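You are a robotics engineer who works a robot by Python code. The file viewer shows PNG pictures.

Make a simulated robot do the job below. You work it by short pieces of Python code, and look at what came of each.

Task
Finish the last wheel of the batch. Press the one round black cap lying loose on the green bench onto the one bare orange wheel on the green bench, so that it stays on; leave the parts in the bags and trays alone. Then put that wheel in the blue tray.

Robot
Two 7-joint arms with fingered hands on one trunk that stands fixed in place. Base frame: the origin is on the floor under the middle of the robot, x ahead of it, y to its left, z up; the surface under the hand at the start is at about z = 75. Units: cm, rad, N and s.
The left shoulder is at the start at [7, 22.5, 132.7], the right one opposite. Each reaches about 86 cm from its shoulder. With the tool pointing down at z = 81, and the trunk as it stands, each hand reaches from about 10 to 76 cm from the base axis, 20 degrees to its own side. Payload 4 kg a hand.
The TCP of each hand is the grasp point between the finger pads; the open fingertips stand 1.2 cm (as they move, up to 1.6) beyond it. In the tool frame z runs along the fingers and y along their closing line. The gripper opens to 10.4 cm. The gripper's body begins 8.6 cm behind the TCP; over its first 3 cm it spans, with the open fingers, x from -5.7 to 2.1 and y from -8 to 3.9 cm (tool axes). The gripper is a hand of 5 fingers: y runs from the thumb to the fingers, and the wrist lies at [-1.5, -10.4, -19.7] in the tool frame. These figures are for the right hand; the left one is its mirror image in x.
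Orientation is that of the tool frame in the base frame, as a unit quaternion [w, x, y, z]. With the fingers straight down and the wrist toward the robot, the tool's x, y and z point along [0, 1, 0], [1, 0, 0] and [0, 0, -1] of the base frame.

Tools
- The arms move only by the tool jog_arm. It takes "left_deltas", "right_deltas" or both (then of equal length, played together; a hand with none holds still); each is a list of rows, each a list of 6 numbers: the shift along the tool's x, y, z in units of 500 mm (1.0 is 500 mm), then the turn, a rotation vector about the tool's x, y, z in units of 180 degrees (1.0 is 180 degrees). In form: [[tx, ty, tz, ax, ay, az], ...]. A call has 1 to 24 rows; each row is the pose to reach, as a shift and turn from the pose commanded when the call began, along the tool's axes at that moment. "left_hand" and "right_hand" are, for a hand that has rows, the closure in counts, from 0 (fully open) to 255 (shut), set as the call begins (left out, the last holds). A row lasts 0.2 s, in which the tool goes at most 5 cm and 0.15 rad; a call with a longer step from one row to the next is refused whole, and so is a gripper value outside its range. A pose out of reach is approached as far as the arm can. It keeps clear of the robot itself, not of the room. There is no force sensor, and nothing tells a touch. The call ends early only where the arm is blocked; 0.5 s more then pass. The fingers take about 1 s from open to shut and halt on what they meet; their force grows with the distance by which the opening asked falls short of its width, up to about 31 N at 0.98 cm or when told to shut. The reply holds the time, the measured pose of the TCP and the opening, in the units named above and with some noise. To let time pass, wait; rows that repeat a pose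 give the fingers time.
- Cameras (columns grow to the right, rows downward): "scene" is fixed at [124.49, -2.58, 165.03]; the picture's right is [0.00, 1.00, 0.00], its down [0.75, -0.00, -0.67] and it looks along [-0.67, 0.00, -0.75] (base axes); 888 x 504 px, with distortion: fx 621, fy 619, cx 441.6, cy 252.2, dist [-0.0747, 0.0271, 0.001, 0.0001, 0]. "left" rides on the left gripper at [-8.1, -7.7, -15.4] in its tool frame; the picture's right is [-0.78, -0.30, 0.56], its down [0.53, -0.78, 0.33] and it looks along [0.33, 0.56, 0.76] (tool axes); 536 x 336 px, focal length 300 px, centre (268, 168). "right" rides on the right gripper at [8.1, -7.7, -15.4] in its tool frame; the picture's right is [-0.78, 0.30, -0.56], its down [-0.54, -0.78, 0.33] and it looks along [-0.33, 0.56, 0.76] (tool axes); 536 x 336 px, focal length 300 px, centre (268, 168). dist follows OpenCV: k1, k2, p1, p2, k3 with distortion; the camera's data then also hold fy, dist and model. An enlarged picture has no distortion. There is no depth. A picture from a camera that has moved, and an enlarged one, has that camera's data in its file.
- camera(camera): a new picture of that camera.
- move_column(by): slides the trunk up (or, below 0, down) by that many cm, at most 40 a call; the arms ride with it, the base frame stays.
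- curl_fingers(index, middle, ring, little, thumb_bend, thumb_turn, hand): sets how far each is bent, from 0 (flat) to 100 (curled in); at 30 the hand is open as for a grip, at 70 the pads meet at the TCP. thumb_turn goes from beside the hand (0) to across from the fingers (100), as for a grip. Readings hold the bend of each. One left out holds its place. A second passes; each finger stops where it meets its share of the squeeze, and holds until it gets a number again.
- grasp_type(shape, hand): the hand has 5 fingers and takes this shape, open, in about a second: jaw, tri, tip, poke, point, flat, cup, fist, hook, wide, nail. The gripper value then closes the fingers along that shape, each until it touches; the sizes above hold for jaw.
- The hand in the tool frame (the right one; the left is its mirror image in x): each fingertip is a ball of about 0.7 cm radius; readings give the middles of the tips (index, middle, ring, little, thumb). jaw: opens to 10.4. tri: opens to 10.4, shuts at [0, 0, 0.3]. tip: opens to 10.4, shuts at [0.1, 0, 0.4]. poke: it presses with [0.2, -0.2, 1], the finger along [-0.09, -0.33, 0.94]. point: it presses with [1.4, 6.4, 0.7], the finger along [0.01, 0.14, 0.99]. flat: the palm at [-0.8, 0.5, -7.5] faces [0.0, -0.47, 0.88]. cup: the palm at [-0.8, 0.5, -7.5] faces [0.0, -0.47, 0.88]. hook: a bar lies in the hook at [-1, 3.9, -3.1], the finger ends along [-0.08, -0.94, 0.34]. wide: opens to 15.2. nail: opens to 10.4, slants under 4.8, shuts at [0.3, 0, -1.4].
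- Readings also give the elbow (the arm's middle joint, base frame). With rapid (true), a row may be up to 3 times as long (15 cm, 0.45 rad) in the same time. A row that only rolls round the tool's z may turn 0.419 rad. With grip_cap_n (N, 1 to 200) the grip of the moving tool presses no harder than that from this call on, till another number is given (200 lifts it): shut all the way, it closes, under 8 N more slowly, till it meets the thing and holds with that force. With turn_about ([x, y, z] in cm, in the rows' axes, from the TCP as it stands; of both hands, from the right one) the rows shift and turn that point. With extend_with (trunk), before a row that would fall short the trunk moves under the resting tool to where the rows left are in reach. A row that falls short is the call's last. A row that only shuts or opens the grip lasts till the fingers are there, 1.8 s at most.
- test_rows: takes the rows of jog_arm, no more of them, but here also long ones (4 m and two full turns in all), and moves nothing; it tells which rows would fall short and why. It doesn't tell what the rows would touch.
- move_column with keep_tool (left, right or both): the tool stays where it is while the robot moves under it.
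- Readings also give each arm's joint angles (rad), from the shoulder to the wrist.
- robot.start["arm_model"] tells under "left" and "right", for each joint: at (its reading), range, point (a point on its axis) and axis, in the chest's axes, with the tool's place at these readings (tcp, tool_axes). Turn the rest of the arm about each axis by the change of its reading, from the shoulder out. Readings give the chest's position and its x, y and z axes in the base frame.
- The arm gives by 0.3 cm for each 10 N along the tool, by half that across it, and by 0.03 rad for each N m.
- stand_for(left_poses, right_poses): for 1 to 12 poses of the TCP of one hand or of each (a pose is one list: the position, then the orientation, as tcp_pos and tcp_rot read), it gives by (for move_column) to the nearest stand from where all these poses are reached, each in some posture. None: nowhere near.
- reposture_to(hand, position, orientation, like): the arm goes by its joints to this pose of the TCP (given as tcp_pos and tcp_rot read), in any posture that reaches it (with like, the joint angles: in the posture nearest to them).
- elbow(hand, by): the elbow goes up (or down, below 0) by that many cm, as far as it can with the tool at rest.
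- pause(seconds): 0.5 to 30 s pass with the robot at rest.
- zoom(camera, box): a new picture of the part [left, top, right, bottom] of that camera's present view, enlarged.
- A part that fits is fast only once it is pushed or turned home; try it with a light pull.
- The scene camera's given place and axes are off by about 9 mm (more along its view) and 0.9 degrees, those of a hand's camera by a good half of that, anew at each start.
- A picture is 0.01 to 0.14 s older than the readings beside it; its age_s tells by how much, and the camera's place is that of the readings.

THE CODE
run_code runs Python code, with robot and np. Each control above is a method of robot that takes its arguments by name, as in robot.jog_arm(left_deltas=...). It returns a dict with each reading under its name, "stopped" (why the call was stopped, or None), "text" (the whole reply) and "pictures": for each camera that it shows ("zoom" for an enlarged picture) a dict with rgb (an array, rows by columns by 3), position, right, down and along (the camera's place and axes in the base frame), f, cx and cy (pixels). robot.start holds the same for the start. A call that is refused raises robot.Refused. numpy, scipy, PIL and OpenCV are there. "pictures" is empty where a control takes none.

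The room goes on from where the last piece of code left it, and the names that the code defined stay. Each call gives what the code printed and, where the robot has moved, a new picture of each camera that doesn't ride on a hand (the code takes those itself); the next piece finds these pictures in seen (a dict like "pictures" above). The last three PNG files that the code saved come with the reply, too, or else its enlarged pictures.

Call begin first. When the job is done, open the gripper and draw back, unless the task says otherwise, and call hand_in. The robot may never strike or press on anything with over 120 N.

Request:
begin()

```text
The code runs in /workdir/runs/start0.
time: 0.0
left_tcp_pos: [64.51, 37.28, 101.97]
left_tcp_rot: [0.0, 0.707, 0.707, 0.0]
left_opening: 10.35
left_shape: jaw
left_bend: [30.0, 30.0, 30.0, 30.0, 30.0, 97.0]
left_fingertips: [[-0.57, 5.83, 0.33], [1.12, 5.89, 0.37], [2.78, 5.99, 0.08], [4.25, 5.69, -1.94], [0.03, -5.93, 0.18]]
left_joint angles: [0.607, 0.457, -0.037, 1.429, 0.463, -1.389, -0.03]
left_elbow: [25.51, 37.1, 109.49]
right_tcp_pos: [35.65, -40.09, 103.61]
right_tcp_rot: [0.0, 0.708, 0.707, 0.0]
right_opening: 10.33
right_shape: jaw
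right_bend: [30.0, 30.0, 30.0, 30.0, 30.0, 97.0]
right_fingertips: [[0.59, 5.84, 0.32], [-1.18, 5.82, 0.4], [-2.84, 5.88, -0.06], [-4.26, 5.73, -1.92], [0.02, -5.97, 0.2]]
right_joint angles: [-0.529, 0.756, 0.623, 2.367, 0.881, -1.353, 0.199]
right_elbow: [-3.64, -45.69, 111.73]
trunk travel left (down, up): [-82.2, 11.8]
chest position: [-0.05, 0.06, 132.57]
chest axes: [[1.0, 0.0002, -0.0001], [-0.0002, 1.0, 0.0], [0.0001, 0.0, 1.0]]
at 0 s; pictures: scene
```

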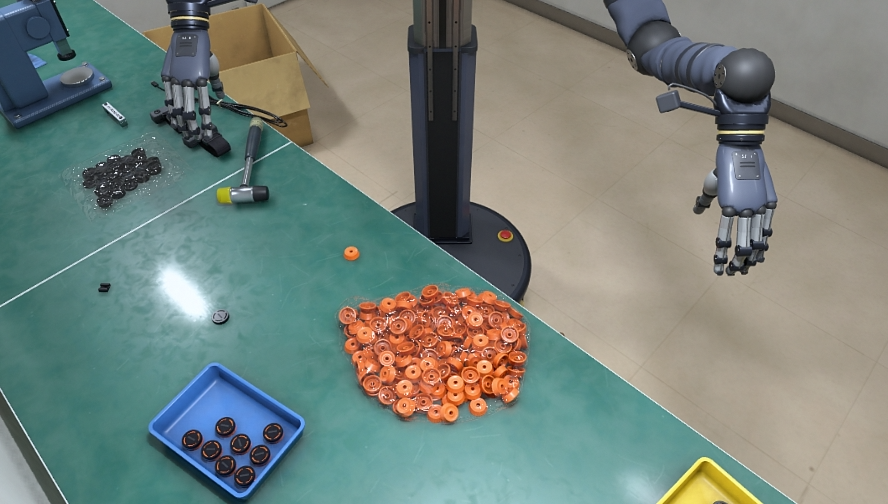

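```python
from PIL import Image
import numpy as np
print(robot.start.keys())
print(robot.start["arm_model"])
def save(p,name):
    Image.fromarray(np.asarray(p['rgb']).astype(np.uint8)).save(name)
for nm,box in [('w',[321,233,381,273]),('c',[190,297,250,337]),('t',[140,355,320,504])]:
    r=robot.zoom(camera='scene',box=box)
    p=r['pictures']['zoom']
    print({k:v for k,v in p.items() if k!='rgb'},p['rgb'].shape)
    save(p,nm+'.png')
```

```text
dict_keys(['stopped', 'text', 'time', 'left_tcp_pos', 'left_tcp_rot', 'left_opening', 'left_shape', 'left_bend', 'left_fingertips', 'left_joint angles', 'left_elbow', 'right_tcp_pos', 'right_tcp_rot', 'right_opening', 'right_shape', 'right_bend', 'right_fingertips', 'right_joint angles', 'right_elbow', 'trunk travel left (down, up)', 'chest position', 'chest axes', 'pictures', 'arm_model'])
{'left': {'at': [0.60685, 0.45675, -0.03718, 1.42925, 0.46269, -1.38858, -0.02967], 'range': [[-1.15192, 2.96706], [-0.40143, 2.56563], [-2.56563, 2.56563], [0.03491, 2.51327], [-2.86234, 2.86234], [-2.00713, 2.00713], [-3.00197, 3.00197]], 'point': [[6.98, 15.5, 0.01], [6.98, 22.5, 0.01], [12.05, 26.87, -7.29], [25.54, 36.99, -23.21], [35.18, 38.16, -20.39], [54.03, 38.78, -10.97], [57.34, 38.78, -15.36]], 'axis': [[0.0, -1.0, 0.0], [0.8214, 0.0, 0.5704], [-0.5119, -0.441, 0.7372], [0.2208, -0.8969, -0.3832], [-0.8941, -0.0291, -0.4469], [0.0236, -0.9996, 0.0179], [-0.6019, 0.0001, 0.7985]], 'slides': [False, False, False, False, False, False, False], 'tcp': [64.48, 37.27, -30.69], 'tool_axes': [[0.0, 1.0, -0.0001], [1.0, 0.0, 0.0001], [0.0001, -0.0001, -1.0]]}, 'right': {'at': [-0.52953, 0.75625, 0.62256, 2.36719, 0.88087, -1.35298, 0.19984], 'range': [[-1.15192, 2.96706], [-0.40143, 2.56563], [-2.56563, 2.56563], [0.03491, 2.51327], [-2.86234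, 2.86234], [-2.00713, 2.00713], [-3.00197, 3.00197]], 'point': [[6.98, -15.5, 0.01], [6.98, -22.5, 0.01], [3.35, -29.29, -6.21], [-3.33, -45.99, -20.84], [6.31, -45.63, -17.81], [25.16, -41.54, -9.3], [28.48, -41.54, -13.7]], 'axis': [[0.0, -1.0, 0.0], [-0.8631, 0.0, 0.505], [-0.3673, -0.6863, -0.6278], [-0.2218, -0.5909, 0.7757], [0.8942, 0.1939, 0.4034], [0.1587, -0.9801, 0.1194], [0.6019, 0.0002, -0.7986]], 'slides': [False, False, False, False, False, False, False], 'tcp': [35.61, -40.04, -29.03], 'tool_axes': [[-0.0002, 1.0, 0.0], [1.0, 0.0002, 0.0001], [0.0001, 0.0, -1.0]]}}
{'position': array([124.49,  -2.58, 165.03]), 'right': array([0.0021, 1.    , 0.    ]), 'down': array([ 0.7457, -0.0016, -0.6663]), 'along': array([-0.6663,  0.0014, -0.7457]), 'f': 7784.4, 'cx': 1581.8, 'cy': 242.3, 'age_s': 0.016} (505, 888, 3)
{'position': array([124.49,  -2.58, 165.03]), 'right': array([0.0021, 1.    , 0.    ]), 'down': array([ 0.7457, -0.0016, -0.6663]), 'along': array([-0.6663,  0.0014, -0.7457]), 'f': 7672.2, 'cx': 3210.4, 'cy': -558.8, 'age_s': 0.016} (505, 888, 3)
{'position': array([124.49,  -2.58, 165.03]), 'right': array([0.0021, 1.    , 0.    ]), 'down': array([ 0.7457, -0.0016, -0.6663]), 'along': array([-0.6663,  0.0014, -0.7457]), 'f': 2015.5, 'cx': 1144.6, 'cy': -336.2, 'age_s': 0.016} (505, 888, 3)
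at 0 s; pictures: w.png, c.png, t.png
```

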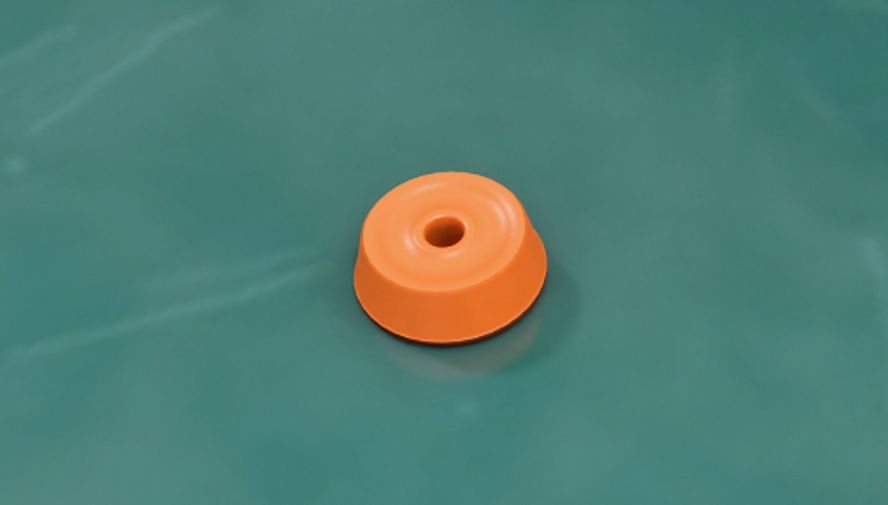

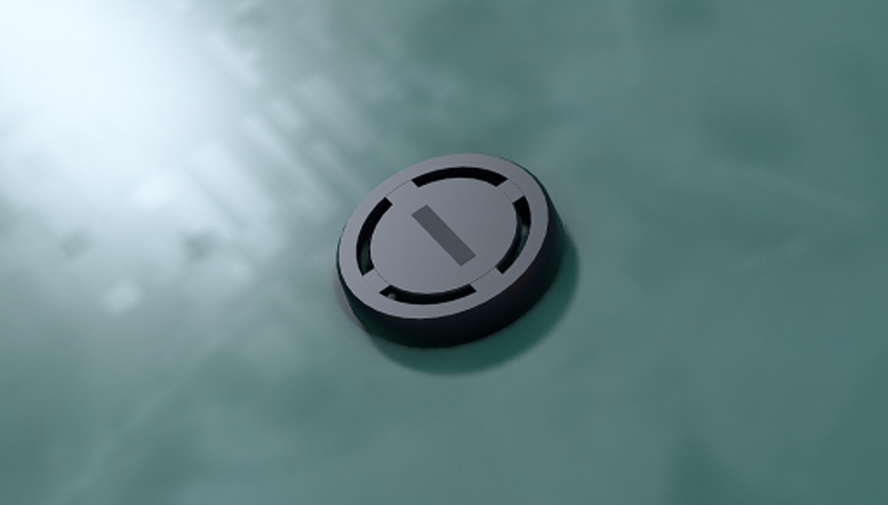

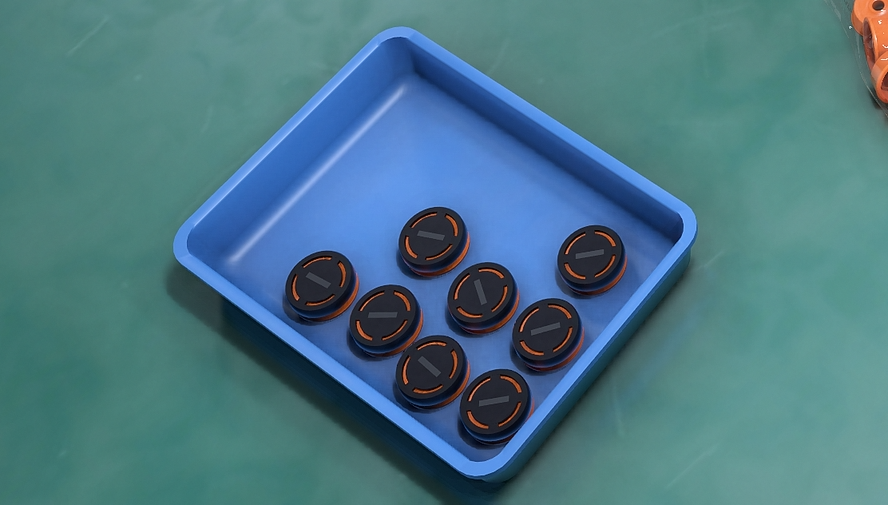

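```python
import cv2
def ray(p,u,v):
    d=np.array(p['along'])+np.array(p['right'])*(u-p['cx'])/p['f']+np.array(p['down'])*(v-p['cy'])/p.get('fy',p['f'])
    return np.array(p['position']),d
def hit(p,u,v,z):
    o,d=ray(p,u,v); return o+d*(z-o[2])/d[2]
def proj(p,X):
    d=np.array(X)-np.array(p['position'])
    z=d@np.array(p['along'])
    return np.array([p['cx']+p['f']*(d@np.array(p['right']))/z,p['cy']+p['f']*(d@np.array(p['down']))/z]).T
Z={}
for nm,box in [('w',[321,233,381,273]),('c',[190,297,250,337]),('t',[140,355,320,504])]:
    Z[nm]=robot.zoom(camera='scene',box=box)['pictures']['zoom']
print('wheel top',hit(Z['w'],444,231,76.2),hit(Z['w'],361,240,76.2),hit(Z['w'],526,224,76.2))
print('wheel bottom',hit(Z['w'],354,283,75),hit(Z['w'],547,264,75),hit(Z['w'],445,345,75))
print('cap top',hit(Z['c'],443,235,75.7),hit(Z['c'],338,258,75.7),hit(Z['c'],549,214,75.7))
for u,v in [(397,27),(697,225),(487,478),(174,250)]: print(hit(Z['t'],u,v,79))
for u,v in [(318,280),(431,236),(590,253),(494,401)]: print(hit(Z['t'],u,v,77))
for nm,box in [('a',[180,410,250,470]),('b',[330,270,450,350]),('d',[60,130,300,330])]:
    save(robot.zoom(camera='scene',box=box)['pictures']['zoom'],nm+'.png')
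print(robot.start['pictures']['scene'].keys())
```

```text
wheel top [ 44.84955411 -19.84685195  76.2       ] [ 45.03190942 -21.09969634  76.2       ] [ 44.70802294 -18.60311364  76.2       ]
wheel bottom [ 44.84891969 -21.36679003  75.        ] [ 44.46273569 -18.42129253  75.        ] [ 46.12072164 -19.8412491   75.        ]
cap top [ 59.80347208 -41.99809572  75.7       ] [ 60.20308387 -43.39926216  75.7       ] [ 59.43719858 -40.56763986  75.7       ]
[ 71.55641157 -39.32773385  79.        ]
[ 82.07372567 -23.00826631  79.        ]
[ 93.48579933 -30.1741135   79.        ]
[ 83.24395319 -46.59201259  79.        ]
[ 83.7690206  -40.52239068  77.        ]
[ 81.61360317 -35.83013334  77.        ]
[ 82.47404609 -28.24866017  77.        ]
[ 89.41475878 -31.22760523  77.        ]
dict_keys(['position', 'right', 'down', 'along', 'f', 'cx', 'cy', 'fy', 'dist', 'model', 'age_s', 'rgb'])
at 0 s; pictures: a.png, b.png, d.png
```

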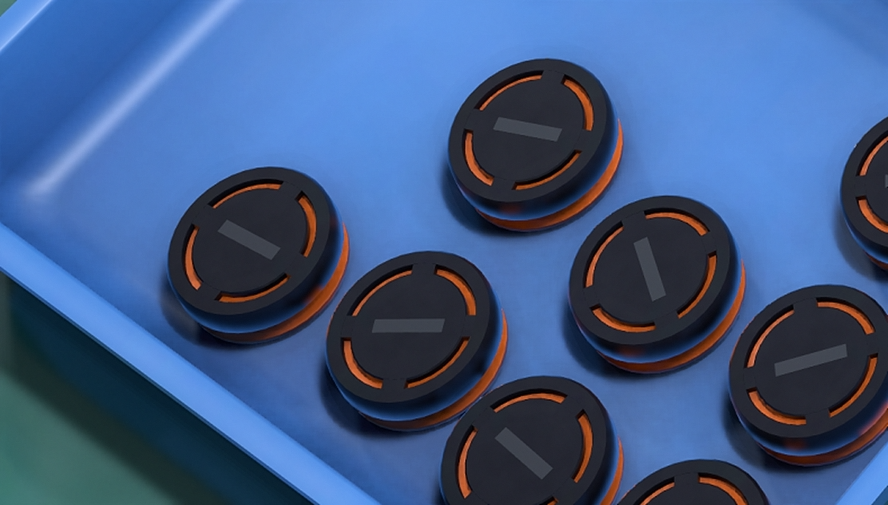

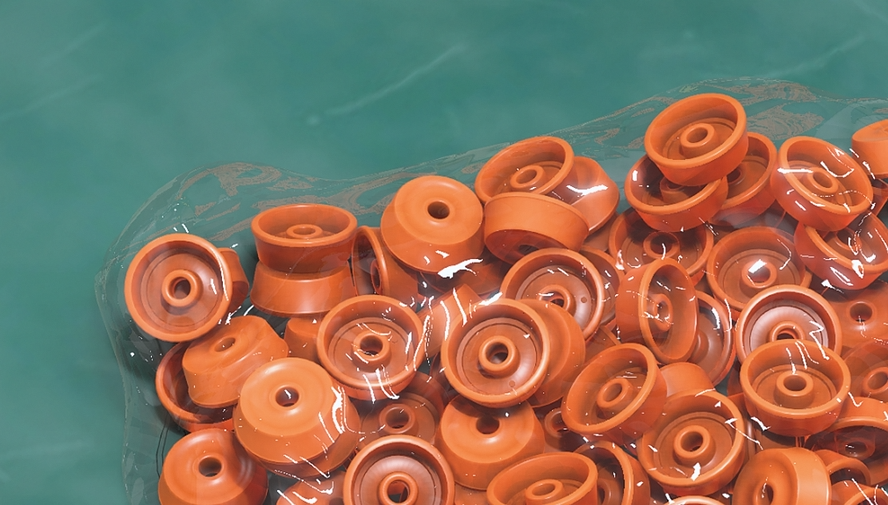

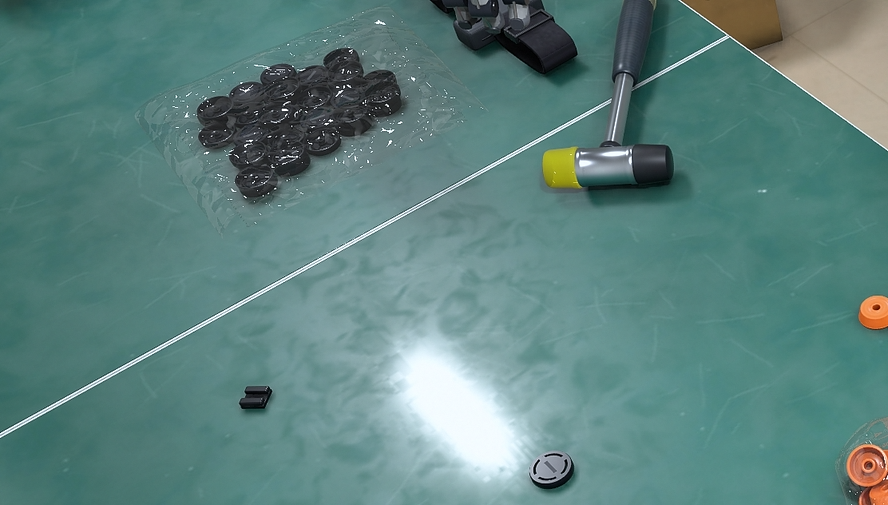

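```python
from scipy.spatial.transform import Rotation as Rot
def q2R(q): return Rot.from_quat([q[1],q[2],q[3],q[0]]).as_matrix()
def R2q(R):
    q=Rot.from_matrix(R).as_quat(); return [float(q[3]),float(q[0]),float(q[1]),float(q[2])]
R0=np.array([[0,1,0],[1,0,0],[0,0,-1.]]).T
def Ryaw(deg): return Rot.from_euler('z',deg,degrees=True).as_matrix()@R0
for yaw in [0,-30,-60,-90,30]:
    ps=[[44.8,-19.8,77]+R2q(Ryaw(yaw)),[59.8,-42,76]+R2q(Ryaw(yaw)),[59.8,-42,90]+R2q(Ryaw(yaw))]
    r=robot.stand_for(right_poses=ps); print(yaw,r['text'])
    r=robot.stand_for(right_poses=[[78,-38,78]+R2q(Ryaw(yaw)),[78,-38,88]+R2q(Ryaw(yaw))]); print(yaw,'tray',r['text'])
r=robot.camera(camera='right'); p=r['pictures']['right']; save(p,'r.png'); print({k:v for k,v in p.items() if k!='rgb'}); print(r['text'])
```

```text
0 by: -20.0
0 tray by: None
-30 by: -20.0
-30 tray by: None
-60 by: -20.0
-60 tray by: None
-90 by: -30.0
-90 tray by: None
30 by: -30.0
30 tray by: None
{'position': array([ 27.88, -31.97, 119.04]), 'right': array([ 0.2973, -0.7758,  0.5564]), 'down': array([-0.7772, -0.5352, -0.331 ]), 'along': array([ 0.5547, -0.3341, -0.7621]), 'f': 299.5, 'cx': 268.0, 'cy': 168.0, 'age_s': 0.043}
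taken
at 0 s; pictures: scene, r.png
```

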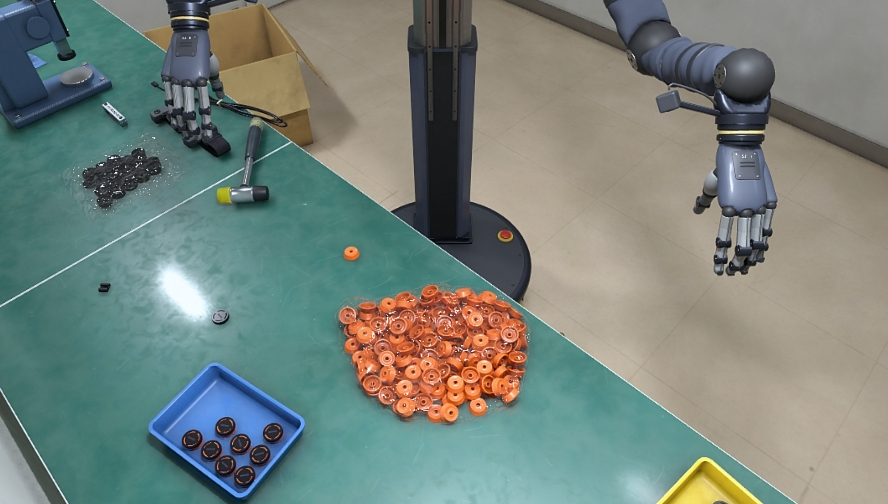

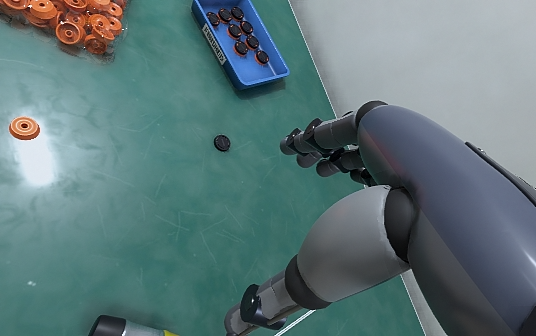

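```python
def Rt(yaw,tilt): # tilt: fingers lean forward (away from the wrist side)
    return Rot.from_euler('z',yaw,degrees=True).as_matrix()@Rot.from_euler('y',-tilt,degrees=True).as_matrix()@R0
print(Rt(0,20)[:,2])
for yaw in [0,-15,-30]:
  for tilt in [0,10,20,30]:
    r=robot.stand_for(right_poses=[[76,-37,77.5]+R2q(Rt(yaw,tilt)),[76,-37,86]+R2q(Rt(yaw,tilt))]); print(yaw,tilt,r['text'])
p=robot.camera(camera='right')['pictures']['right']
print(hit(p,222,143,75.6),hit(p,24,126,76.2))
z=robot.zoom(camera='right',box=[170,0,310,100])['pictures']['zoom']; save(z,'a.png')
z=robot.zoom(camera='right',box=[180,115,270,171])['pictures']['zoom']; save(z,'b.png')
```

```text
[ 0.34202014  0.         -0.93969262]
0 0 by: None
0 10 by: -30.0
0 20 by: -30.0
0 30 by: -40.0
-15 0 by: -30.0
-15 10 by: -30.0
-15 20 by: -30.0
-15 30 by: -40.0
-30 0 by: -30.0
-30 10 by: -30.0
-30 20 by: -30.0
-30 30 by: -40.0
[ 58.28605503 -40.99100273  75.6       ] [ 43.3262327  -18.30085583  76.2       ]
at 0 s; pictures: scene, a.png, b.png
```

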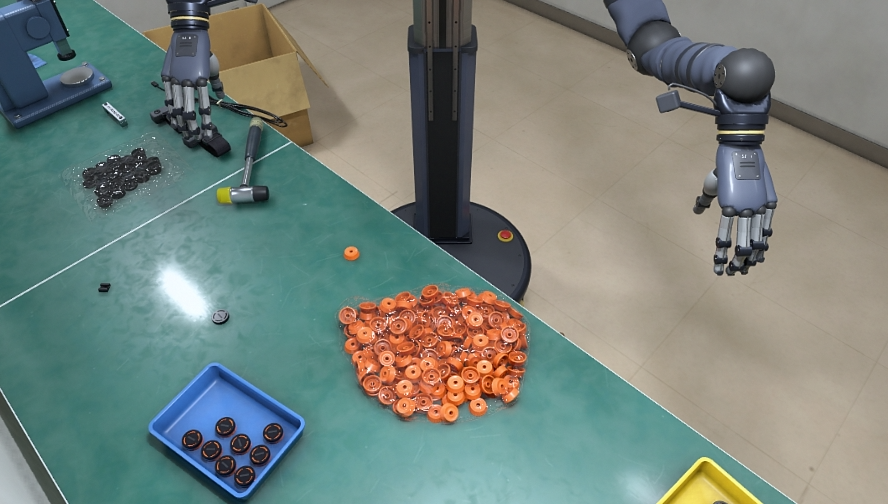

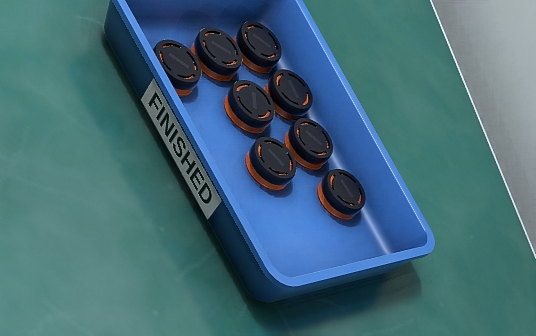

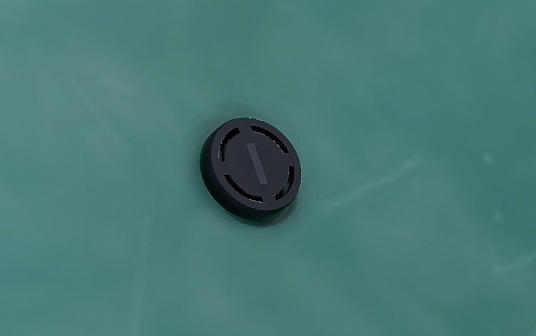

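```python
r=robot.move_column(by=-22,keep_tool='both'); print(r['text'])
```

```text
time: 3.8
left_tcp_pos: [64.55, 37.16, 101.93]
left_tcp_rot: [0.0, 0.707, 0.707, 0.0]
left_opening: 10.35
left_shape: jaw
left_bend: [30.0, 30.0, 30.0, 30.0, 30.0, 97.0]
left_fingertips: [[-0.57, 5.83, 0.33], [1.12, 5.89, 0.37], [2.78, 5.99, 0.08], [4.25, 5.69, -1.94], [0.03, -5.93, 0.18]]
left_joint angles: [1.072, 0.499, -0.091, 1.426, 0.51, -1.826, 0.01]
left_elbow: [33.3, 38.22, 98.63]
right_tcp_pos: [35.65, -39.99, 103.75]
right_tcp_rot: [0.0, 0.708, 0.707, 0.0]
right_opening: 10.33
right_shape: jaw
right_bend: [30.0, 30.0, 30.0, 30.0, 30.0, 97.0]
right_fingertips: [[0.59, 5.84, 0.32], [-1.18, 5.82, 0.4], [-2.84, 5.88, -0.06], [-4.26, 5.73, -1.92], [0.02, -5.97, 0.2]]
right_joint angles: [-0.202, 1.265, 0.944, 2.32, 1.471, -1.759, 0.499]
right_elbow: [6.36, -54.58, 102.06]
trunk travel left (down, up): [-60.2, 33.8]
chest position: [-0.05, -0.07, 110.74]
chest axes: [[1.0, 0.0, -0.0003], [0.0, 1.0, 0.0001], [0.0003, -0.0001, 1.0]]
at 4 s; pictures: scene
```

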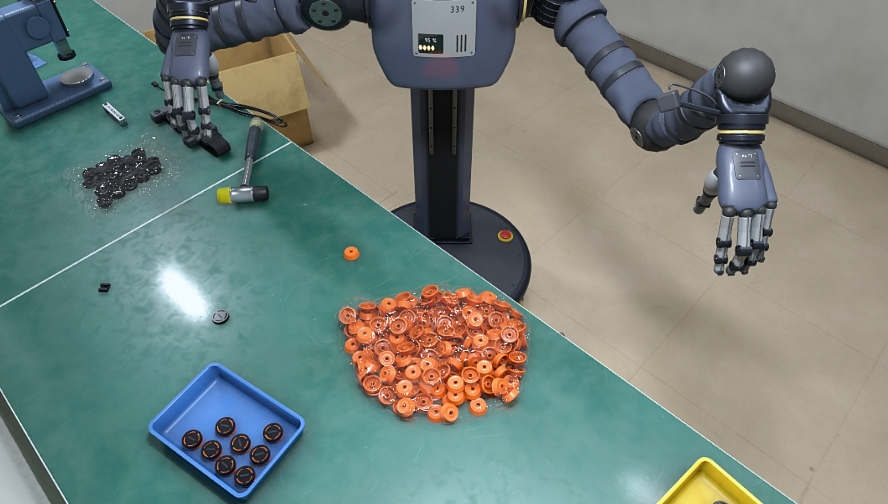

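```python
last={'r':r}
cmd={}
def sync(h,r=None):
    r=r or last['r']
    cmd[h]=(np.array(r[h+'_tcp_pos'],float),q2R(r[h+'_tcp_rot']))
sync('left');sync('right')
def mkrows(h,pos,R,step=3.5,astep=0.12,hold=0):
    p0,Rc=cmd[h]
    pos=np.array(pos,float)
    d=Rc.T@(pos-p0); rv=Rot.from_matrix(Rc.T@R).as_rotvec()
    n=max(1,int(np.ceil(max(np.linalg.norm(d)/step,np.linalg.norm(rv)/astep))))
    rows=[list(map(float,np.r_[d/50*k/n,rv/np.pi*k/n])) for k in range(1,n+1)]
    return rows+[rows[-1]]*hold
def show(r,h='right'):
    R=q2R(r[h+'_tcp_rot'])
    print(h,'pos',r[h+'_tcp_pos'],'cmd',np.round(cmd[h][0],2),'roterr',np.round(Rot.from_matrix(R@cmd[h][1].T).as_rotvec(),3),'open',r[h+'_opening'],'stopped',r['stopped'],'t',r['time'])
def go(pos=None,R=None,h='right',step=3.5,astep=0.12,hold=0,grip=None,cap=None,quiet=False):
    p0,Rc=cmd[h]
    pos=p0.copy() if pos is None else np.array(pos,float)
    R=Rc.copy() if R is None else R
    rows=mkrows(h,pos,R,step,astep,hold)
    if len(rows)>24:
        rv=Rot.from_matrix(Rc.T@R).as_rotvec()
        r=go((p0+pos)/2,Rc@Rot.from_rotvec(rv/2).as_matrix(),h,step,astep,0,grip,cap,True)
        if r['stopped']: return r
        return go(pos,R,h,step,astep,hold,None,None,quiet)
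    kw={h+'_deltas':rows}
    if grip is not None: kw[h+'_hand']=grip
    if cap is not None: kw['grip_cap_n']=cap
    r=robot.jog_arm(**kw); last['r']=r
    cmd[h]=(pos,R)
    if not quiet or r['stopped']: show(r,h)
    if r['stopped']: print(r['text']); sync(h)
    return r
def test(pos,R,h='right'):
    rows=mkrows(h,pos,R,step=8,astep=0.3)
    print(robot.test_rows(**{h+'_deltas':rows})['text'])
def cam(c='right',name=None):
    r=robot.camera(camera=c); p=r['pictures'][c]
    if name: save(p,name)
    return p
def zoomat(c,X,halfw=45,name=None,p=None):
    if p is None: p=cam(c)
    if c=='scene':
        d=np.array(X)-p['position']; x=np.array([[d@p['right'],d@p['down'],d@p['along']]])
        K=np.array([[p['f'],0,p['cx']],[0,p['fy'],p['cy']],[0,0,1]])
        u,v=cv2.projectPoints(x,np.zeros(3),np.zeros(3),K,np.array(p['dist'],float))[0].ravel()
    else: u,v=proj(p,X)
    H,W=p['rgb'].shape[:2]; hh=halfw*H/W
    u=min(max(u,halfw),W-halfw); v=min(max(v,hh),H-hh)
    z=robot.zoom(camera=c,box=[float(u-halfw),float(v-hh),float(u+halfw),float(v+hh)])['pictures']['zoom']
    if name: save(z,name)
    return z
test([58.5,-41.3,88],Ryaw(0))
go([58.5,-41.3,89],Ryaw(0))
p=cam('right','a.png')
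z=zoomat('right',[58.5,-41.3,75.6],60,'b.png')
```

```text
every row is in reach
right fingertips at the last pose, as now bent (base frame): [[64.3, -40.7, 87.6], [64.4, -42.4, 87.5], [64.4, -44.1, 87.9], [64.2, -45.6, 89.8], [52.6, -41.3, 87.7]]
right pos [58.63, -41.23, 88.46] cmd [ 58.5 -41.3  89. ] roterr [ 0.     0.003 -0.001] open 10.36 stopped None t 5.9
at 6 s; pictures: scene, a.png, b.png
```

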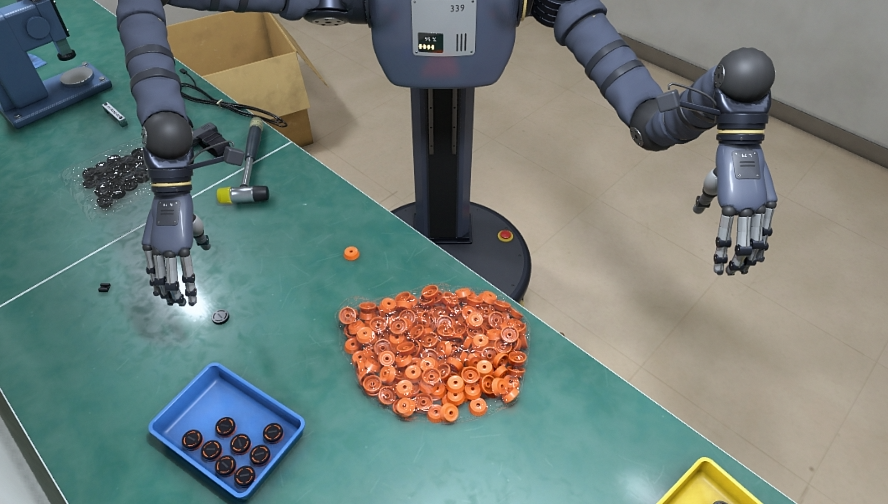

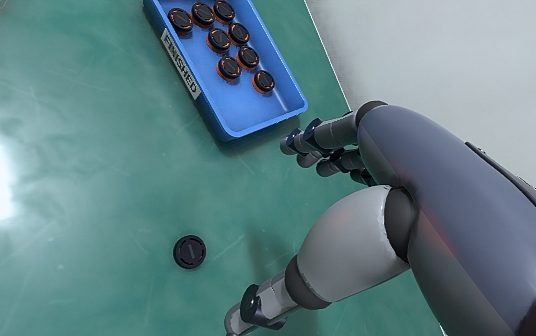

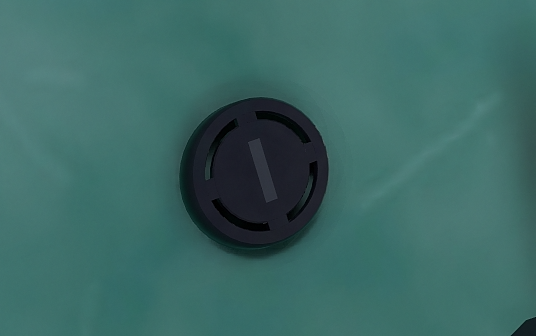

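```python
views=[]
def grab(tag,X,halfw=45):
    r=robot.pause(seconds=0.5); last['r']=r
    p=cam('right')
    z=zoomat('right',X,halfw,None,p)
    views.append(dict(tag=tag,z=z,p=p,pos=np.array(r['right_tcp_pos']),R=q2R(r['right_tcp_rot'])))
    return z
C=hit(z,261,170,75.6); print(C)
grab('cap',C)
for pos,R in [([58.5,-41.3,83],Ryaw(0)),([52,-43,83],Ryaw(0)),([56,-47,84],Ryaw(0)),([57,-41.3,84],Ryaw(-45)),([58.5,-40,84],Ryaw(-80)),([58.5,-41.3,90],Ryaw(-45)),([57,-43,84],Ryaw(35)),([55,-41.3,84],Rt(0,25))]:
    rows=mkrows('right',pos,R,step=8,astep=0.3); t=robot.test_rows(right_deltas=rows)['text']
    if not t.startswith('every'): print('skip',pos,t); continue
    go(pos,R); grab('cap',C)
def mosaic(ims,name,cols=3,w=400):
    ims=[cv2.resize(np.asarray(i).astype(np.uint8),(w,int(w*i.shape[0]/i.shape[1]))) for i in ims]
    while len(ims)%cols: ims.append(ims[0]*0)
    Image.fromarray(np.vstack([np.hstack(ims[i:i+cols]) for i in range(0,len(ims),cols)])).save(name)
mosaic([v['z']['rgb'] for v in views],'a.png')
```

```text
[ 58.39305638 -41.17948217  75.6       ]
right pos [58.47, -41.01, 82.63] cmd [ 58.5 -41.3  83. ] roterr [0. 0. 0.] open 10.36 stopped None t 7.3
right pos [52.02, -42.92, 82.77] cmd [ 52. -43.  83.] roterr [0. 0. 0.] open 10.36 stopped None t 8.6
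right pos [55.84, -47.0, 83.78] cmd [ 56. -47.  84.] roterr [0.001 0.001 0.   ] open 10.36 stopped None t 9.9
right pos [56.97, -41.28, 83.8] cmd [ 57.  -41.3  84. ] roterr [0.    0.004 0.005] open 10.36 stopped None t 12.2
right pos [58.51, -39.89, 83.9] cmd [ 58.5 -40.   84. ] roterr [ 0.    -0.002 -0.002] open 10.36 stopped None t 14.3
right pos [58.36, -41.3, 89.78] cmd [ 58.5 -41.3  90. ] roterr [-0.004  0.    -0.001] open 10.36 stopped None t 16.4
right pos [57.04, -42.96, 83.84] cmd [ 57. -43.  84.] roterr [0.005 0.004 0.006] open 10.36 stopped None t 19.8
right pos [55.02, -41.28, 83.82] cmd [ 55.  -41.3  84. ] roterr [-0.002 -0.001  0.001] open 10.36 stopped None t 22.1
at 23 s; pictures: scene, a.png
```

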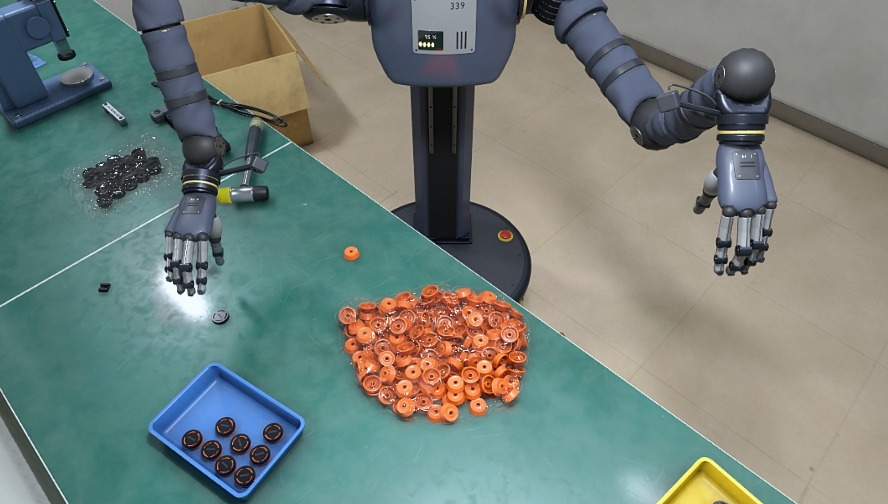

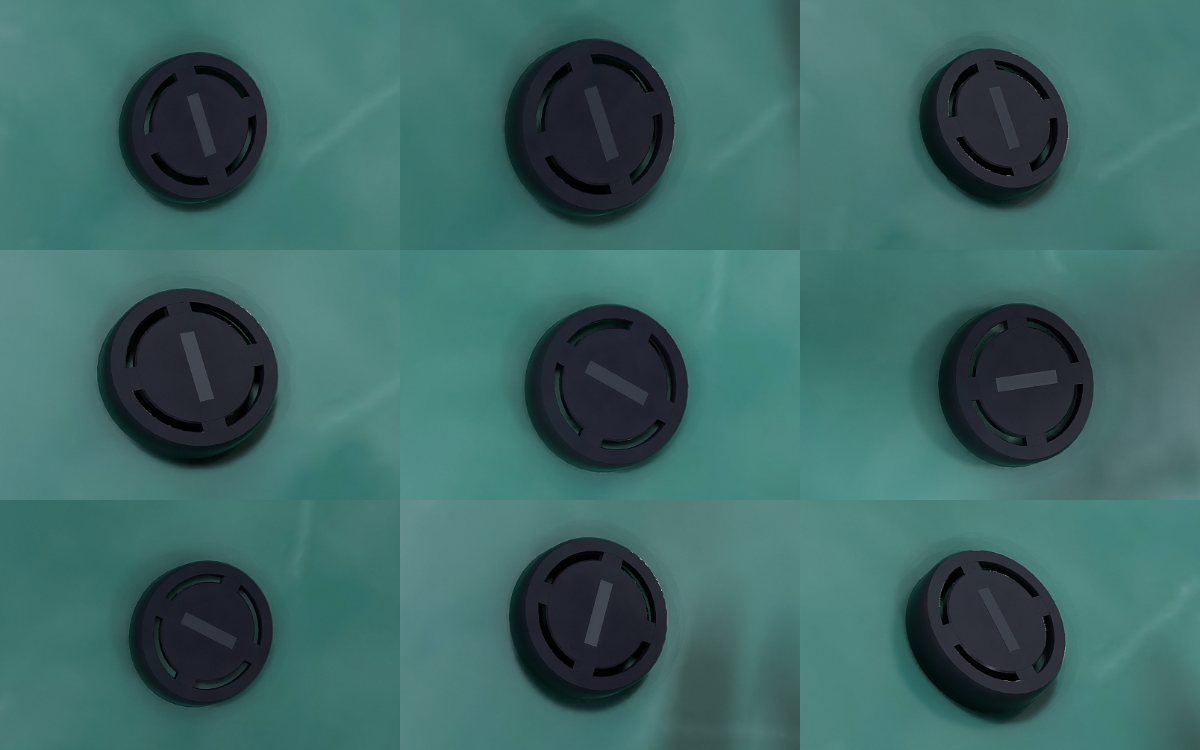

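```python
W=np.array([43.4,-18.5,76.2])
go([55,-41.3,87],Ryaw(0))
for pos,R in [([43.4,-18.5,89],Ryaw(0)),([43.4,-18.5,83],Ryaw(0)),([37,-21,84],Ryaw(0)),([41,-24,84],Ryaw(0)),([42,-18.5,84],Ryaw(-45)),([43,-17,85],Ryaw(-70)),([42,-20,85],Ryaw(35)),([40,-18.5,85],Rt(0,25))]:
    rows=mkrows('right',pos,R,step=8,astep=0.3); t=robot.test_rows(right_deltas=rows)['text']
    if not t.startswith('every'): print('skip',pos,t); continue
    go(pos,R); grab('wheel',W)
mosaic([v['z']['rgb'] for v in views if v['tag']=='wheel'],'a.png')
```

```text
right pos [55.07, -41.26, 86.92] cmd [ 55.  -41.3  87. ] roterr [-0.003  0.     0.001] open 10.36 stopped None t 23.7
skip [43.4, -18.5, 89] right hand would fall short: row 1, 2, 3, 4 (row 1: joint 2, 5 at its end (1 is at the shoulder); short by 4.1 cm and 0.017 rad; another posture of the arm reaches the last pose; with extend_with the robot looks for a place from which the rows are in reach)
right fingertips at the last pose, as now bent (base frame): [[49.1, -17.9, 88.6], [49.2, -19.6, 88.5], [49.2, -21.3, 88.9], [49.0, -22.8, 90.8], [37.4, -18.5, 88.7]]
skip [43.4, -18.5, 83] right hand would fall short: row 1, 2, 3, 4 (row 1: joint 2, 5 at its end (1 is at the shoulder); short by 3.4 cm and 0.017 rad; another posture of the arm reaches the last pose; with extend_with the robot looks for a place from which the rows are in reach)
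right fingertips at the last pose, as now bent (base frame): [[49.1, -17.9, 82.6], [49.2, -19.6, 82.5], [49.2, -21.3, 82.9], [49.0, -22.8, 84.8], [37.4, -18.5, 82.7]]
skip [37, -21, 84] right hand would fall short: row 1, 2, 3, 4 (row 1: joint 2, 5 at its end (1 is at the shoulder); short by 3.5 cm and 0.017 rad; the last pose is in reach with the trunk moved by 10.0 cm; with extend_with the robot looks for a place from which the rows are in reach)
right fingertips at the last pose, as now bent (base frame): [[42.7, -20.4, 83.6], [42.8, -22.1, 83.5], [42.8, -23.8, 83.9], [42.6, -25.3, 85.8], [31.0, -21.1, 83.7]]
skip [41, -24, 84] right hand would fall short: row 1, 2, 3 (row 1: joint 2, 5 at its end (1 is at the shoulder); short by 3.9 cm and 0.017 rad; another posture of the arm reaches the last pose; with extend_with the robot looks for a place from which the rows are in reach)
right fingertips at the last pose, as now bent (base frame): [[46.7, -23.4, 83.6], [46.8, -25.1, 83.5], [46.9, -26.8, 83.9], [46.7, -28.3, 85.8], [35.0, -24.0, 83.7]]
skip [42, -18.5, 84] right hand would fall short: row 1, 2, 3, 4 (row 1: joint 2, 5 at its end (1 is at the shoulder); short by 5.6 cm and 0.175 rad; another posture of the arm reaches the last pose; with extend_with the robot looks for a place from which the rows are in reach)
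right fingertips at the last pose, as now bent (base frame): [[46.5, -22.2, 83.6], [45.3, -23.5, 83.5], [44.1, -24.7, 83.9], [42.9, -25.6, 85.8], [37.8, -14.4, 83.7]]
skip [43, -17, 85] right hand would fall short: row 1, 2, 3, 4, 5 (row 1: joint 2, 5 at its end (1 is at the shoulder); short by 4.6 cm and 0.209 rad; another posture of the arm reaches the last pose; with extend_with the robot looks for a place from which the rows are in reach)
right fingertips at the last pose, as now bent (base frame): [[45.5, -22.3, 84.6], [43.9, -23.0, 84.5], [42.3, -23.5, 84.9], [40.9, -23.9, 86.8], [40.9, -11.5, 84.7]]
skip [42, -20, 85] right hand would fall short: row 4 (row 4: joint 2, 5 at its end (1 is at the shoulder); short by 3.3 cm and 0.07 rad; another posture of the arm reaches the last pose; with extend_with the robot looks for a place from which the rows are in reach)
right fingertips at the last pose, as now bent (base frame): [[46.3, -16.2, 84.6], [47.4, -17.5, 84.5], [48.4, -18.9, 84.9], [49.1, -20.3, 86.8], [37.1, -23.4, 84.7]]
skip [40, -18.5, 85] right hand would fall short: row 1, 2, 3, 4 (row 1: joint 2, 5 at its end (1 is at the shoulder); short by 1.3 cm and 0.017 rad; the last pose is in reach with the trunk moved by 10.0 cm; with extend_with the robot looks for a place from which the rows are in reach)
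right fingertips at the last pose, as now bent (base frame): [[45.3, -17.9, 87.1], [45.5, -19.6, 87.0], [45.3, -21.3, 87.4], [44.3, -22.8, 89.0], [34.7, -18.5, 82.2]]
Traceback (most recent call last):
  File "code8", line 8, in <module>
    mosaic([v['z']['rgb'] for v in views if v['tag']=='wheel'],'a.png')
    ~~~~~~^^^^^^^^^^^^^^^^^^^^^^^^^^^^^^^^^^^^^^^^^^^^^^^^^^^^^^^^^^^^^
  File "code7", line 18, in mosaic
    Image.fromarray(np.vstack([np.hstack(ims[i:i+cols]) for i in range(0,len(ims),cols)])).save(name)
                    ~~~~~~~~~^^^^^^^^^^^^^^^^^^^^^^^^^^^^^^^^^^^^^^^^^^^^^^^^^^^^^^^^^^^^
ValueError: need at least one array to concatenate
at 24 s; pictures: scene
```

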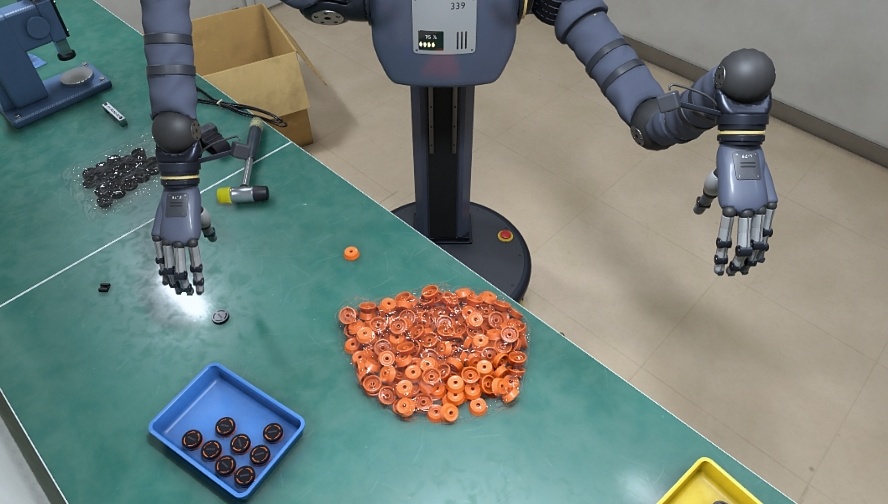

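```python
print(last['r']['text'])
AM=robot.start['arm_model']
def fk(q,h='right',chest=None):
    m=AM[h]; T=np.eye(4); pts=[]
    for i in range(7):
        a=np.array(m['axis'][i]); a=a/np.linalg.norm(a); p=np.array(m['point'][i])
        pts.append(T[:3,:3]@p+T[:3,3])
        Ri=Rot.from_rotvec(a*(q[i]-m['at'][i])).as_matrix()
        Ti=np.eye(4); Ti[:3,:3]=Ri; Ti[:3,3]=p-Ri@p
        T=T@Ti
    c=np.array(last['r']['chest position']) if chest is None else np.array(chest)
    return T[:3,:3]@np.array(m['tcp'])+T[:3,3]+c, T[:3,:3]@np.array(m['tool_axes']).T, np.array(pts)+c
print(fk(last['r']['right_joint angles']))
from scipy.optimize import least_squares
def ik(pos,R,q0,h='right',chest=None,w=0.01):
    lo,hi=np.array(AM[h]['range']).T
    def f(q):
        p,Rr,_=fk(q,h,chest)
        return np.r_[p-pos,30*Rot.from_matrix(Rr@R.T).as_rotvec(),w*(q-q0)]
    s=least_squares(f,np.clip(q0,lo+1e-3,hi-1e-3),bounds=(lo,hi))
    return s.x,np.linalg.norm(s.fun[:6])
q0=np.array([0.2,0.8,0.5,1.8,1.0,-1.3,0.2])
for pos in [[58.4,-41.2,76],[43.4,-18.5,77],[43.4,-18.5,87],[55,-41.3,87]]:
    for yaw in [0,30]:
        q,e=ik(np.array(pos),Ryaw(yaw),q0); print(pos,yaw,np.round(q,2),round(e,2),np.round(fk(q)[2][3],1))
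```

```text
time: 23.7
left_tcp_pos: [64.52, 37.33, 101.92]
left_tcp_rot: [0.0, 0.707, 0.707, 0.0]
left_opening: 10.35
left_shape: jaw
left_bend: [30.0, 30.0, 30.0, 30.0, 30.0, 97.0]
left_fingertips: [[-0.57, 5.83, 0.33], [1.12, 5.89, 0.37], [2.78, 5.99, 0.08], [4.25, 5.69, -1.94], [0.03, -5.93, 0.18]]
left_joint angles: [1.051, 0.499, -0.087, 1.436, 0.51, -1.815, 0.012]
left_elbow: [33.08, 38.35, 98.98]
right_tcp_pos: [55.07, -41.26, 86.92]
right_tcp_rot: [0.001, 0.707, 0.708, -0.001]
right_opening: 10.36
right_shape: jaw
right_bend: [30.0, 30.0, 30.0, 30.0, 30.0, 97.0]
right_fingertips: [[0.59, 5.84, 0.32], [-1.18, 5.82, 0.4], [-2.84, 5.88, -0.06], [-4.26, 5.73, -1.92], [0.02, -5.97, 0.2]]
right_joint angles: [-0.677, 2.527, -0.159, 1.798, 2.642, 0.03, -0.138]
right_elbow: [25.11, -41.6, 131.21]
right joints allow a turn about the tool's z of: [0.0, -1.396]
trunk travel left (down, up): [-60.6, 33.4]
chest position: [0.06, 0.1, 111.42]
chest axes: [[1.0, 0.0, -0.0004], [0.0, 1.0, -0.0007], [0.0004, 0.0007, 1.0]]
(array([ 55.09327959, -41.2702767 ,  87.00330003]), array([[-0.00432867,  0.9999895 ,  0.00152223],
       [ 0.99998464,  0.00433392, -0.0034596 ],
       [-0.00346614,  0.00150723, -0.99999286]]), array([[  7.04      , -15.4       , 111.43      ],
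       [  7.04      , -22.4       , 111.43      ],
       [ 12.11040741, -28.10960648, 117.72767914],
       [ 25.35584387, -41.68452791, 131.06294146],
       [ 32.41008703, -42.8259375 , 123.90927544],
       [ 44.62193408, -42.74425244, 106.7239672 ],
       [ 47.9477378 , -42.74668526, 102.32835306]]))
[58.4, -41.2, 76] 0 [ 0.35  0.64 -0.02  1.56  0.63 -1.26  0.01] 0.0 [ 18.1 -41.9  87.2]
[58.4, -41.2, 76] 30 [ 0.45  0.66 -0.01  1.36  1.   -1.33 -0.65] 0.0 [ 20.2 -42.6  88.9]
[43.4, -18.5, 77] 0 [ 0.05  0.4  -0.32  2.3   0.13 -1.61  0.5 ] 0.0 [ 10.6 -34.6  80.9]
[43.4, -18.5, 77] 30 [ 0.08  0.58 -0.26  2.23  0.62 -1.41  0.07] 0.0 [ 11.2 -40.   83.7]
[43.4, -18.5, 87] 0 [ 0.36  0.46 -0.34  2.42  0.33 -1.96  0.61] 0.0 [ 19.3 -36.3  84.1]
[43.4, -18.5, 87] 30 [ 0.34  0.63 -0.24  2.34  0.8  -1.69  0.23] 0.0 [ 17.9 -41.3  86.6]
[55, -41.3, 87] 0 [ 0.4   0.79  0.03  1.8   0.77 -1.51  0.14] 0.0 [ 18.  -45.8  90.8]
[55, -41.3, 87] 30 [ 0.48  0.8   0.05  1.61  1.11 -1.53 -0.45] 0.0 [ 19.4 -46.2  92.1]
at 24 s; pictures: none, as the robot has not moved
```

```python
q0=np.array([0.0,1.3,0.3,1.8,1.3,-1.2,0.3])
for pos in [[58.4,-41.2,76],[43.4,-18.5,77],[43.4,-18.5,87],[55,-41.3,95]]:
    for yaw in [0,30]:
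        q,e=ik(np.array(pos),Ryaw(yaw),q0); print(pos,yaw,np.round(q,2),round(e,2),np.round(fk(q)[2][3],1))
test([55,-41.3,95],Ryaw(0))
qt,e=ik(np.array([55,-41.3,95]),Ryaw(0),q0)
qa=np.array(last['r']['right_joint angles'])
for s in np.linspace(0,1,7):
    p,R_,pts=fk(qa+(qt-qa)*s); print(np.round(p,1),np.round(R_[:,2],2),np.round(pts[3],1))
print(robot.elbow.__doc__)
```

```text
[58.4, -41.2, 76] 0 [ 0.39  0.82 -0.25  1.56  0.76 -1.13  0.18] 0.0 [ 17.5 -46.2  91. ]
[58.4, -41.2, 76] 30 [ 0.48  0.82 -0.23  1.36  1.17 -1.18 -0.57] 0.0 [ 19.3 -46.1  91.9]
[43.4, -18.5, 77] 0 [ 0.14  0.59 -0.48  2.3   0.21 -1.57  0.71] 0.0 [ 12.8 -39.9  84. ]
[43.4, -18.5, 77] 30 [ 0.16  0.75 -0.41  2.23  0.66 -1.29  0.23] 0.0 [ 12.7 -44.4  87.4]
[43.4, -18.5, 87] 0 [ 0.45  0.64 -0.49  2.42  0.47 -1.87  0.82] 0.0 [ 20.5 -41.3  87.9]
[43.4, -18.5, 87] 30 [ 0.42  0.81 -0.38  2.34  0.88 -1.54  0.36] 0.0 [ 18.2 -45.7  90.9]
[55, -41.3, 95] 0 [ 0.64  1.02 -0.19  1.8   0.99 -1.53  0.3 ] 0.0 [ 19.2 -50.3  98.5]
[55, -41.3, 95] 30 [ 0.69  1.   -0.16  1.61  1.31 -1.53 -0.31] 0.0 [ 20.2 -50.   98.7]
every row is in reach
right fingertips at the last pose, as now bent (base frame): [[60.8, -40.7, 94.6], [60.9, -42.4, 94.5], [60.9, -44.1, 94.9], [60.7, -45.6, 96.8], [49.1, -41.3, 94.7]]
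[ 55.1 -41.3  87. ] [ 0. -0. -1.] [ 25.4 -41.7 131.1]
[ 51.8 -43.6  89.9] [-0.04  0.08 -1.  ] [ 18.1 -47.7 129.5]
[ 49.  -45.1  91. ] [-0.06  0.12 -0.99] [ 12.3 -52.2 124.7]
[ 47.8 -45.7  90.9] [-0.08  0.12 -0.99] [  9.1 -54.8 117.7]
[ 48.7 -45.4  90.7] [-0.07  0.09 -0.99] [  9.4 -55.3 109.9]
[ 51.5 -44.   91.8] [-0.04  0.04 -1.  ] [ 13.  -53.8 103. ]
[ 55.  -41.3  95. ] [ 0.  0. -1.] [ 19.2 -50.3  98.5]
None
at 24 s; pictures: scene
```

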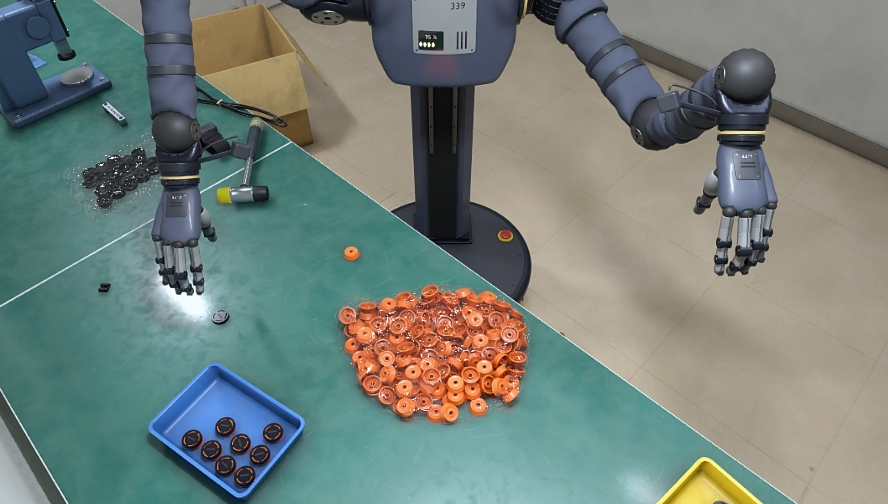

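```python
go([55,-41.3,94],Ryaw(0))
qt,e=ik(np.array([55,-41.3,95]),Ryaw(0),np.array([0.4,1.4,-0.1,1.8,1.4,-1.2,0.3]),w=0.05); print(qt,e,fk(qt)[2][3])
r=robot.reposture_to(hand='right',position=[55,-41.3,95],orientation=R2q(Ryaw(0)),like=[float(x) for x in qt]); last['r']=r
print(r['text']); cmd['right']=(np.array([55,-41.3,95.]),Ryaw(0))
test([43.4,-18.5,89],Ryaw(0))
```

```text
right pos [54.99, -41.45, 93.69] cmd [ 55.  -41.3  94. ] roterr [-0.003  0.     0.001] open 10.36 stopped None t 24.5
[ 0.72277248  1.12989944 -0.35487675  1.80682007  1.07675808 -1.43547223
  0.36711378] 0.00014572278693311403 [ 18.17175824 -52.1355363  101.25534876]
time: 27.6
left_tcp_pos: [64.57, 37.31, 102.01]
left_tcp_rot: [0.0, 0.707, 0.707, 0.0]
left_opening: 10.35
left_shape: jaw
left_bend: [30.0, 30.0, 30.0, 30.0, 30.0, 97.0]
left_fingertips: [[-0.57, 5.83, 0.33], [1.12, 5.89, 0.37], [2.78, 5.99, 0.08], [4.25, 5.69, -1.94], [0.03, -5.93, 0.18]]
left_joint angles: [1.056, 0.499, -0.089, 1.435, 0.51, -1.819, 0.012]
left_elbow: [32.96, 38.1, 98.6]
right_tcp_pos: [55.04, -41.36, 95.02]
right_tcp_rot: [-0.003, 0.707, 0.707, 0.001]
right_opening: 10.36
right_shape: jaw
right_bend: [30.0, 30.0, 30.0, 30.0, 30.0, 97.0]
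right_fingertips: [[0.59, 5.84, 0.32], [-1.18, 5.82, 0.4], [-2.84, 5.88, -0.06], [-4.26, 5.73, -1.92], [0.02, -5.97, 0.2]]
right_joint angles: [0.719, 1.127, -0.351, 1.799, 1.079, -1.435, 0.361]
right_elbow: [17.98, -52.09, 101.52]
trunk travel left (down, up): [-60.6, 33.4]
chest position: [-0.08, 0.02, 111.27]
chest axes: [[1.0, 0.0, -0.0002], [0.0, 1.0, 0.0], [0.0002, 0.0, 1.0]]
every row is in reach
right fingertips at the last pose, as now bent (base frame): [[49.2, -17.9, 88.7], [49.3, -19.6, 88.6], [49.3, -21.3, 89.0], [49.1, -22.8, 90.9], [37.5, -18.5, 88.8]]
at 28 s; pictures: scene
```

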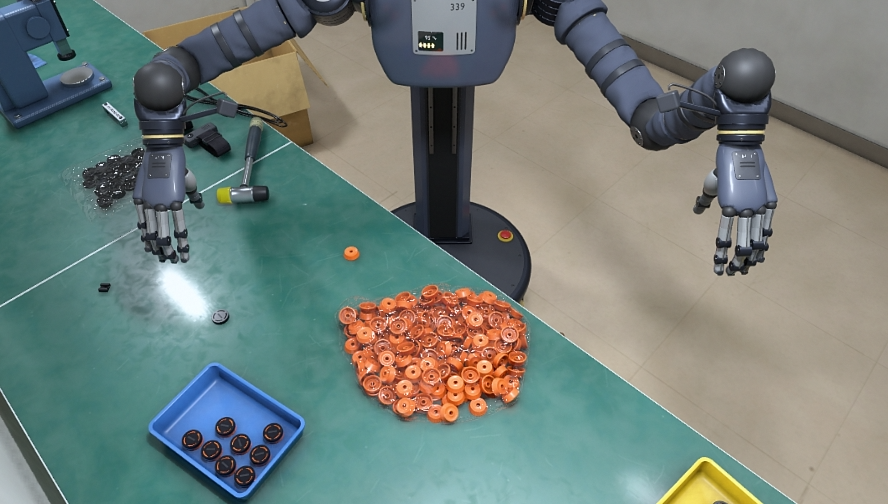

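```python
for pos,R in [([43.4,-18.5,89],Ryaw(0)),([43.4,-18.5,83],Ryaw(0)),([39,-21,84],Ryaw(0)),([41,-24,84],Ryaw(0)),([42,-20,85],Ryaw(35)),([44,-20,85],Ryaw(65)),([43,-18.5,84],Ryaw(20))]:
    rows=mkrows('right',pos,R,step=8,astep=0.3); t=robot.test_rows(right_deltas=rows)['text']
    if not t.startswith('every'): print('skip',pos,t); continue
    r=go(pos,R); print('   ',r['right_elbow'],r['right_joint angles']); grab('wheel',W)
    if r['right_elbow'][2]<86: break
mosaic([v['z']['rgb'] for v in views if v['tag']=='wheel'],'a.png')
```

```text
right pos [43.39, -18.34, 88.9] cmd [ 43.4 -18.5  89. ] roterr [ 0.     0.    -0.003] open 10.36 stopped None t 29.6
    [23.12, -45.41, 93.59] [0.677, 0.796, -0.677, 2.428, 0.637, -1.824, 1.026]
right pos [43.29, -18.59, 82.86] cmd [ 43.4 -18.5  83. ] roterr [0.001 0.001 0.   ] open 10.36 stopped None t 30.9
    [19.7, -45.85, 91.87] [0.52, 0.836, -0.744, 2.388, 0.478, -1.649, 1.025]
skip [39, -21, 84] right hand would fall short: row 1 (row 1: joint 4 at its end (1 is at the shoulder); short by 1.1 cm and 0.0 rad; the last pose is in reach with the trunk moved by 5.0 cm; with extend_with the robot looks for a place from which the rows are in reach)
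right fingertips at the last pose, as now bent (base frame): [[44.8, -20.4, 83.7], [44.9, -22.1, 83.6], [44.9, -23.8, 84.0], [44.7, -25.3, 85.9], [33.1, -21.0, 83.8]]
right pos [40.96, -24.22, 83.99] cmd [ 41. -24.  84.] roterr [0.003 0.    0.001] open 10.36 stopped None t 32.2
    [14.37, -51.33, 97.05] [0.375, 1.105, -0.579, 2.475, 0.616, -1.48, 1.031]
right pos [41.86, -19.92, 84.95] cmd [ 42. -20.  85.] roterr [-0.004  0.    -0.   ] open 10.36 stopped None t 34.2
    [16.02, -51.49, 98.09] [0.506, 1.108, -0.618, 2.353, 0.995, -1.208, 0.396]
right pos [44.21, -20.05, 85.03] cmd [ 44. -20.  85.] roterr [0.    0.    0.001] open 10.36 stopped None t 36.0
    [18.69, -50.45, 97.67] [0.628, 1.051, -0.654, 2.096, 1.443, -1.197, -0.353]
right pos [43.03, -18.6, 84.02] cmd [ 43.  -18.5  84. ] roterr [ 0.005  0.004 -0.004] open 10.36 stopped None t 38.3
    [18.41, -49.06, 94.94] [0.52, 0.969, -0.679, 2.372, 0.733, -1.389, 0.707]
at 39 s; pictures: scene, a.png
```

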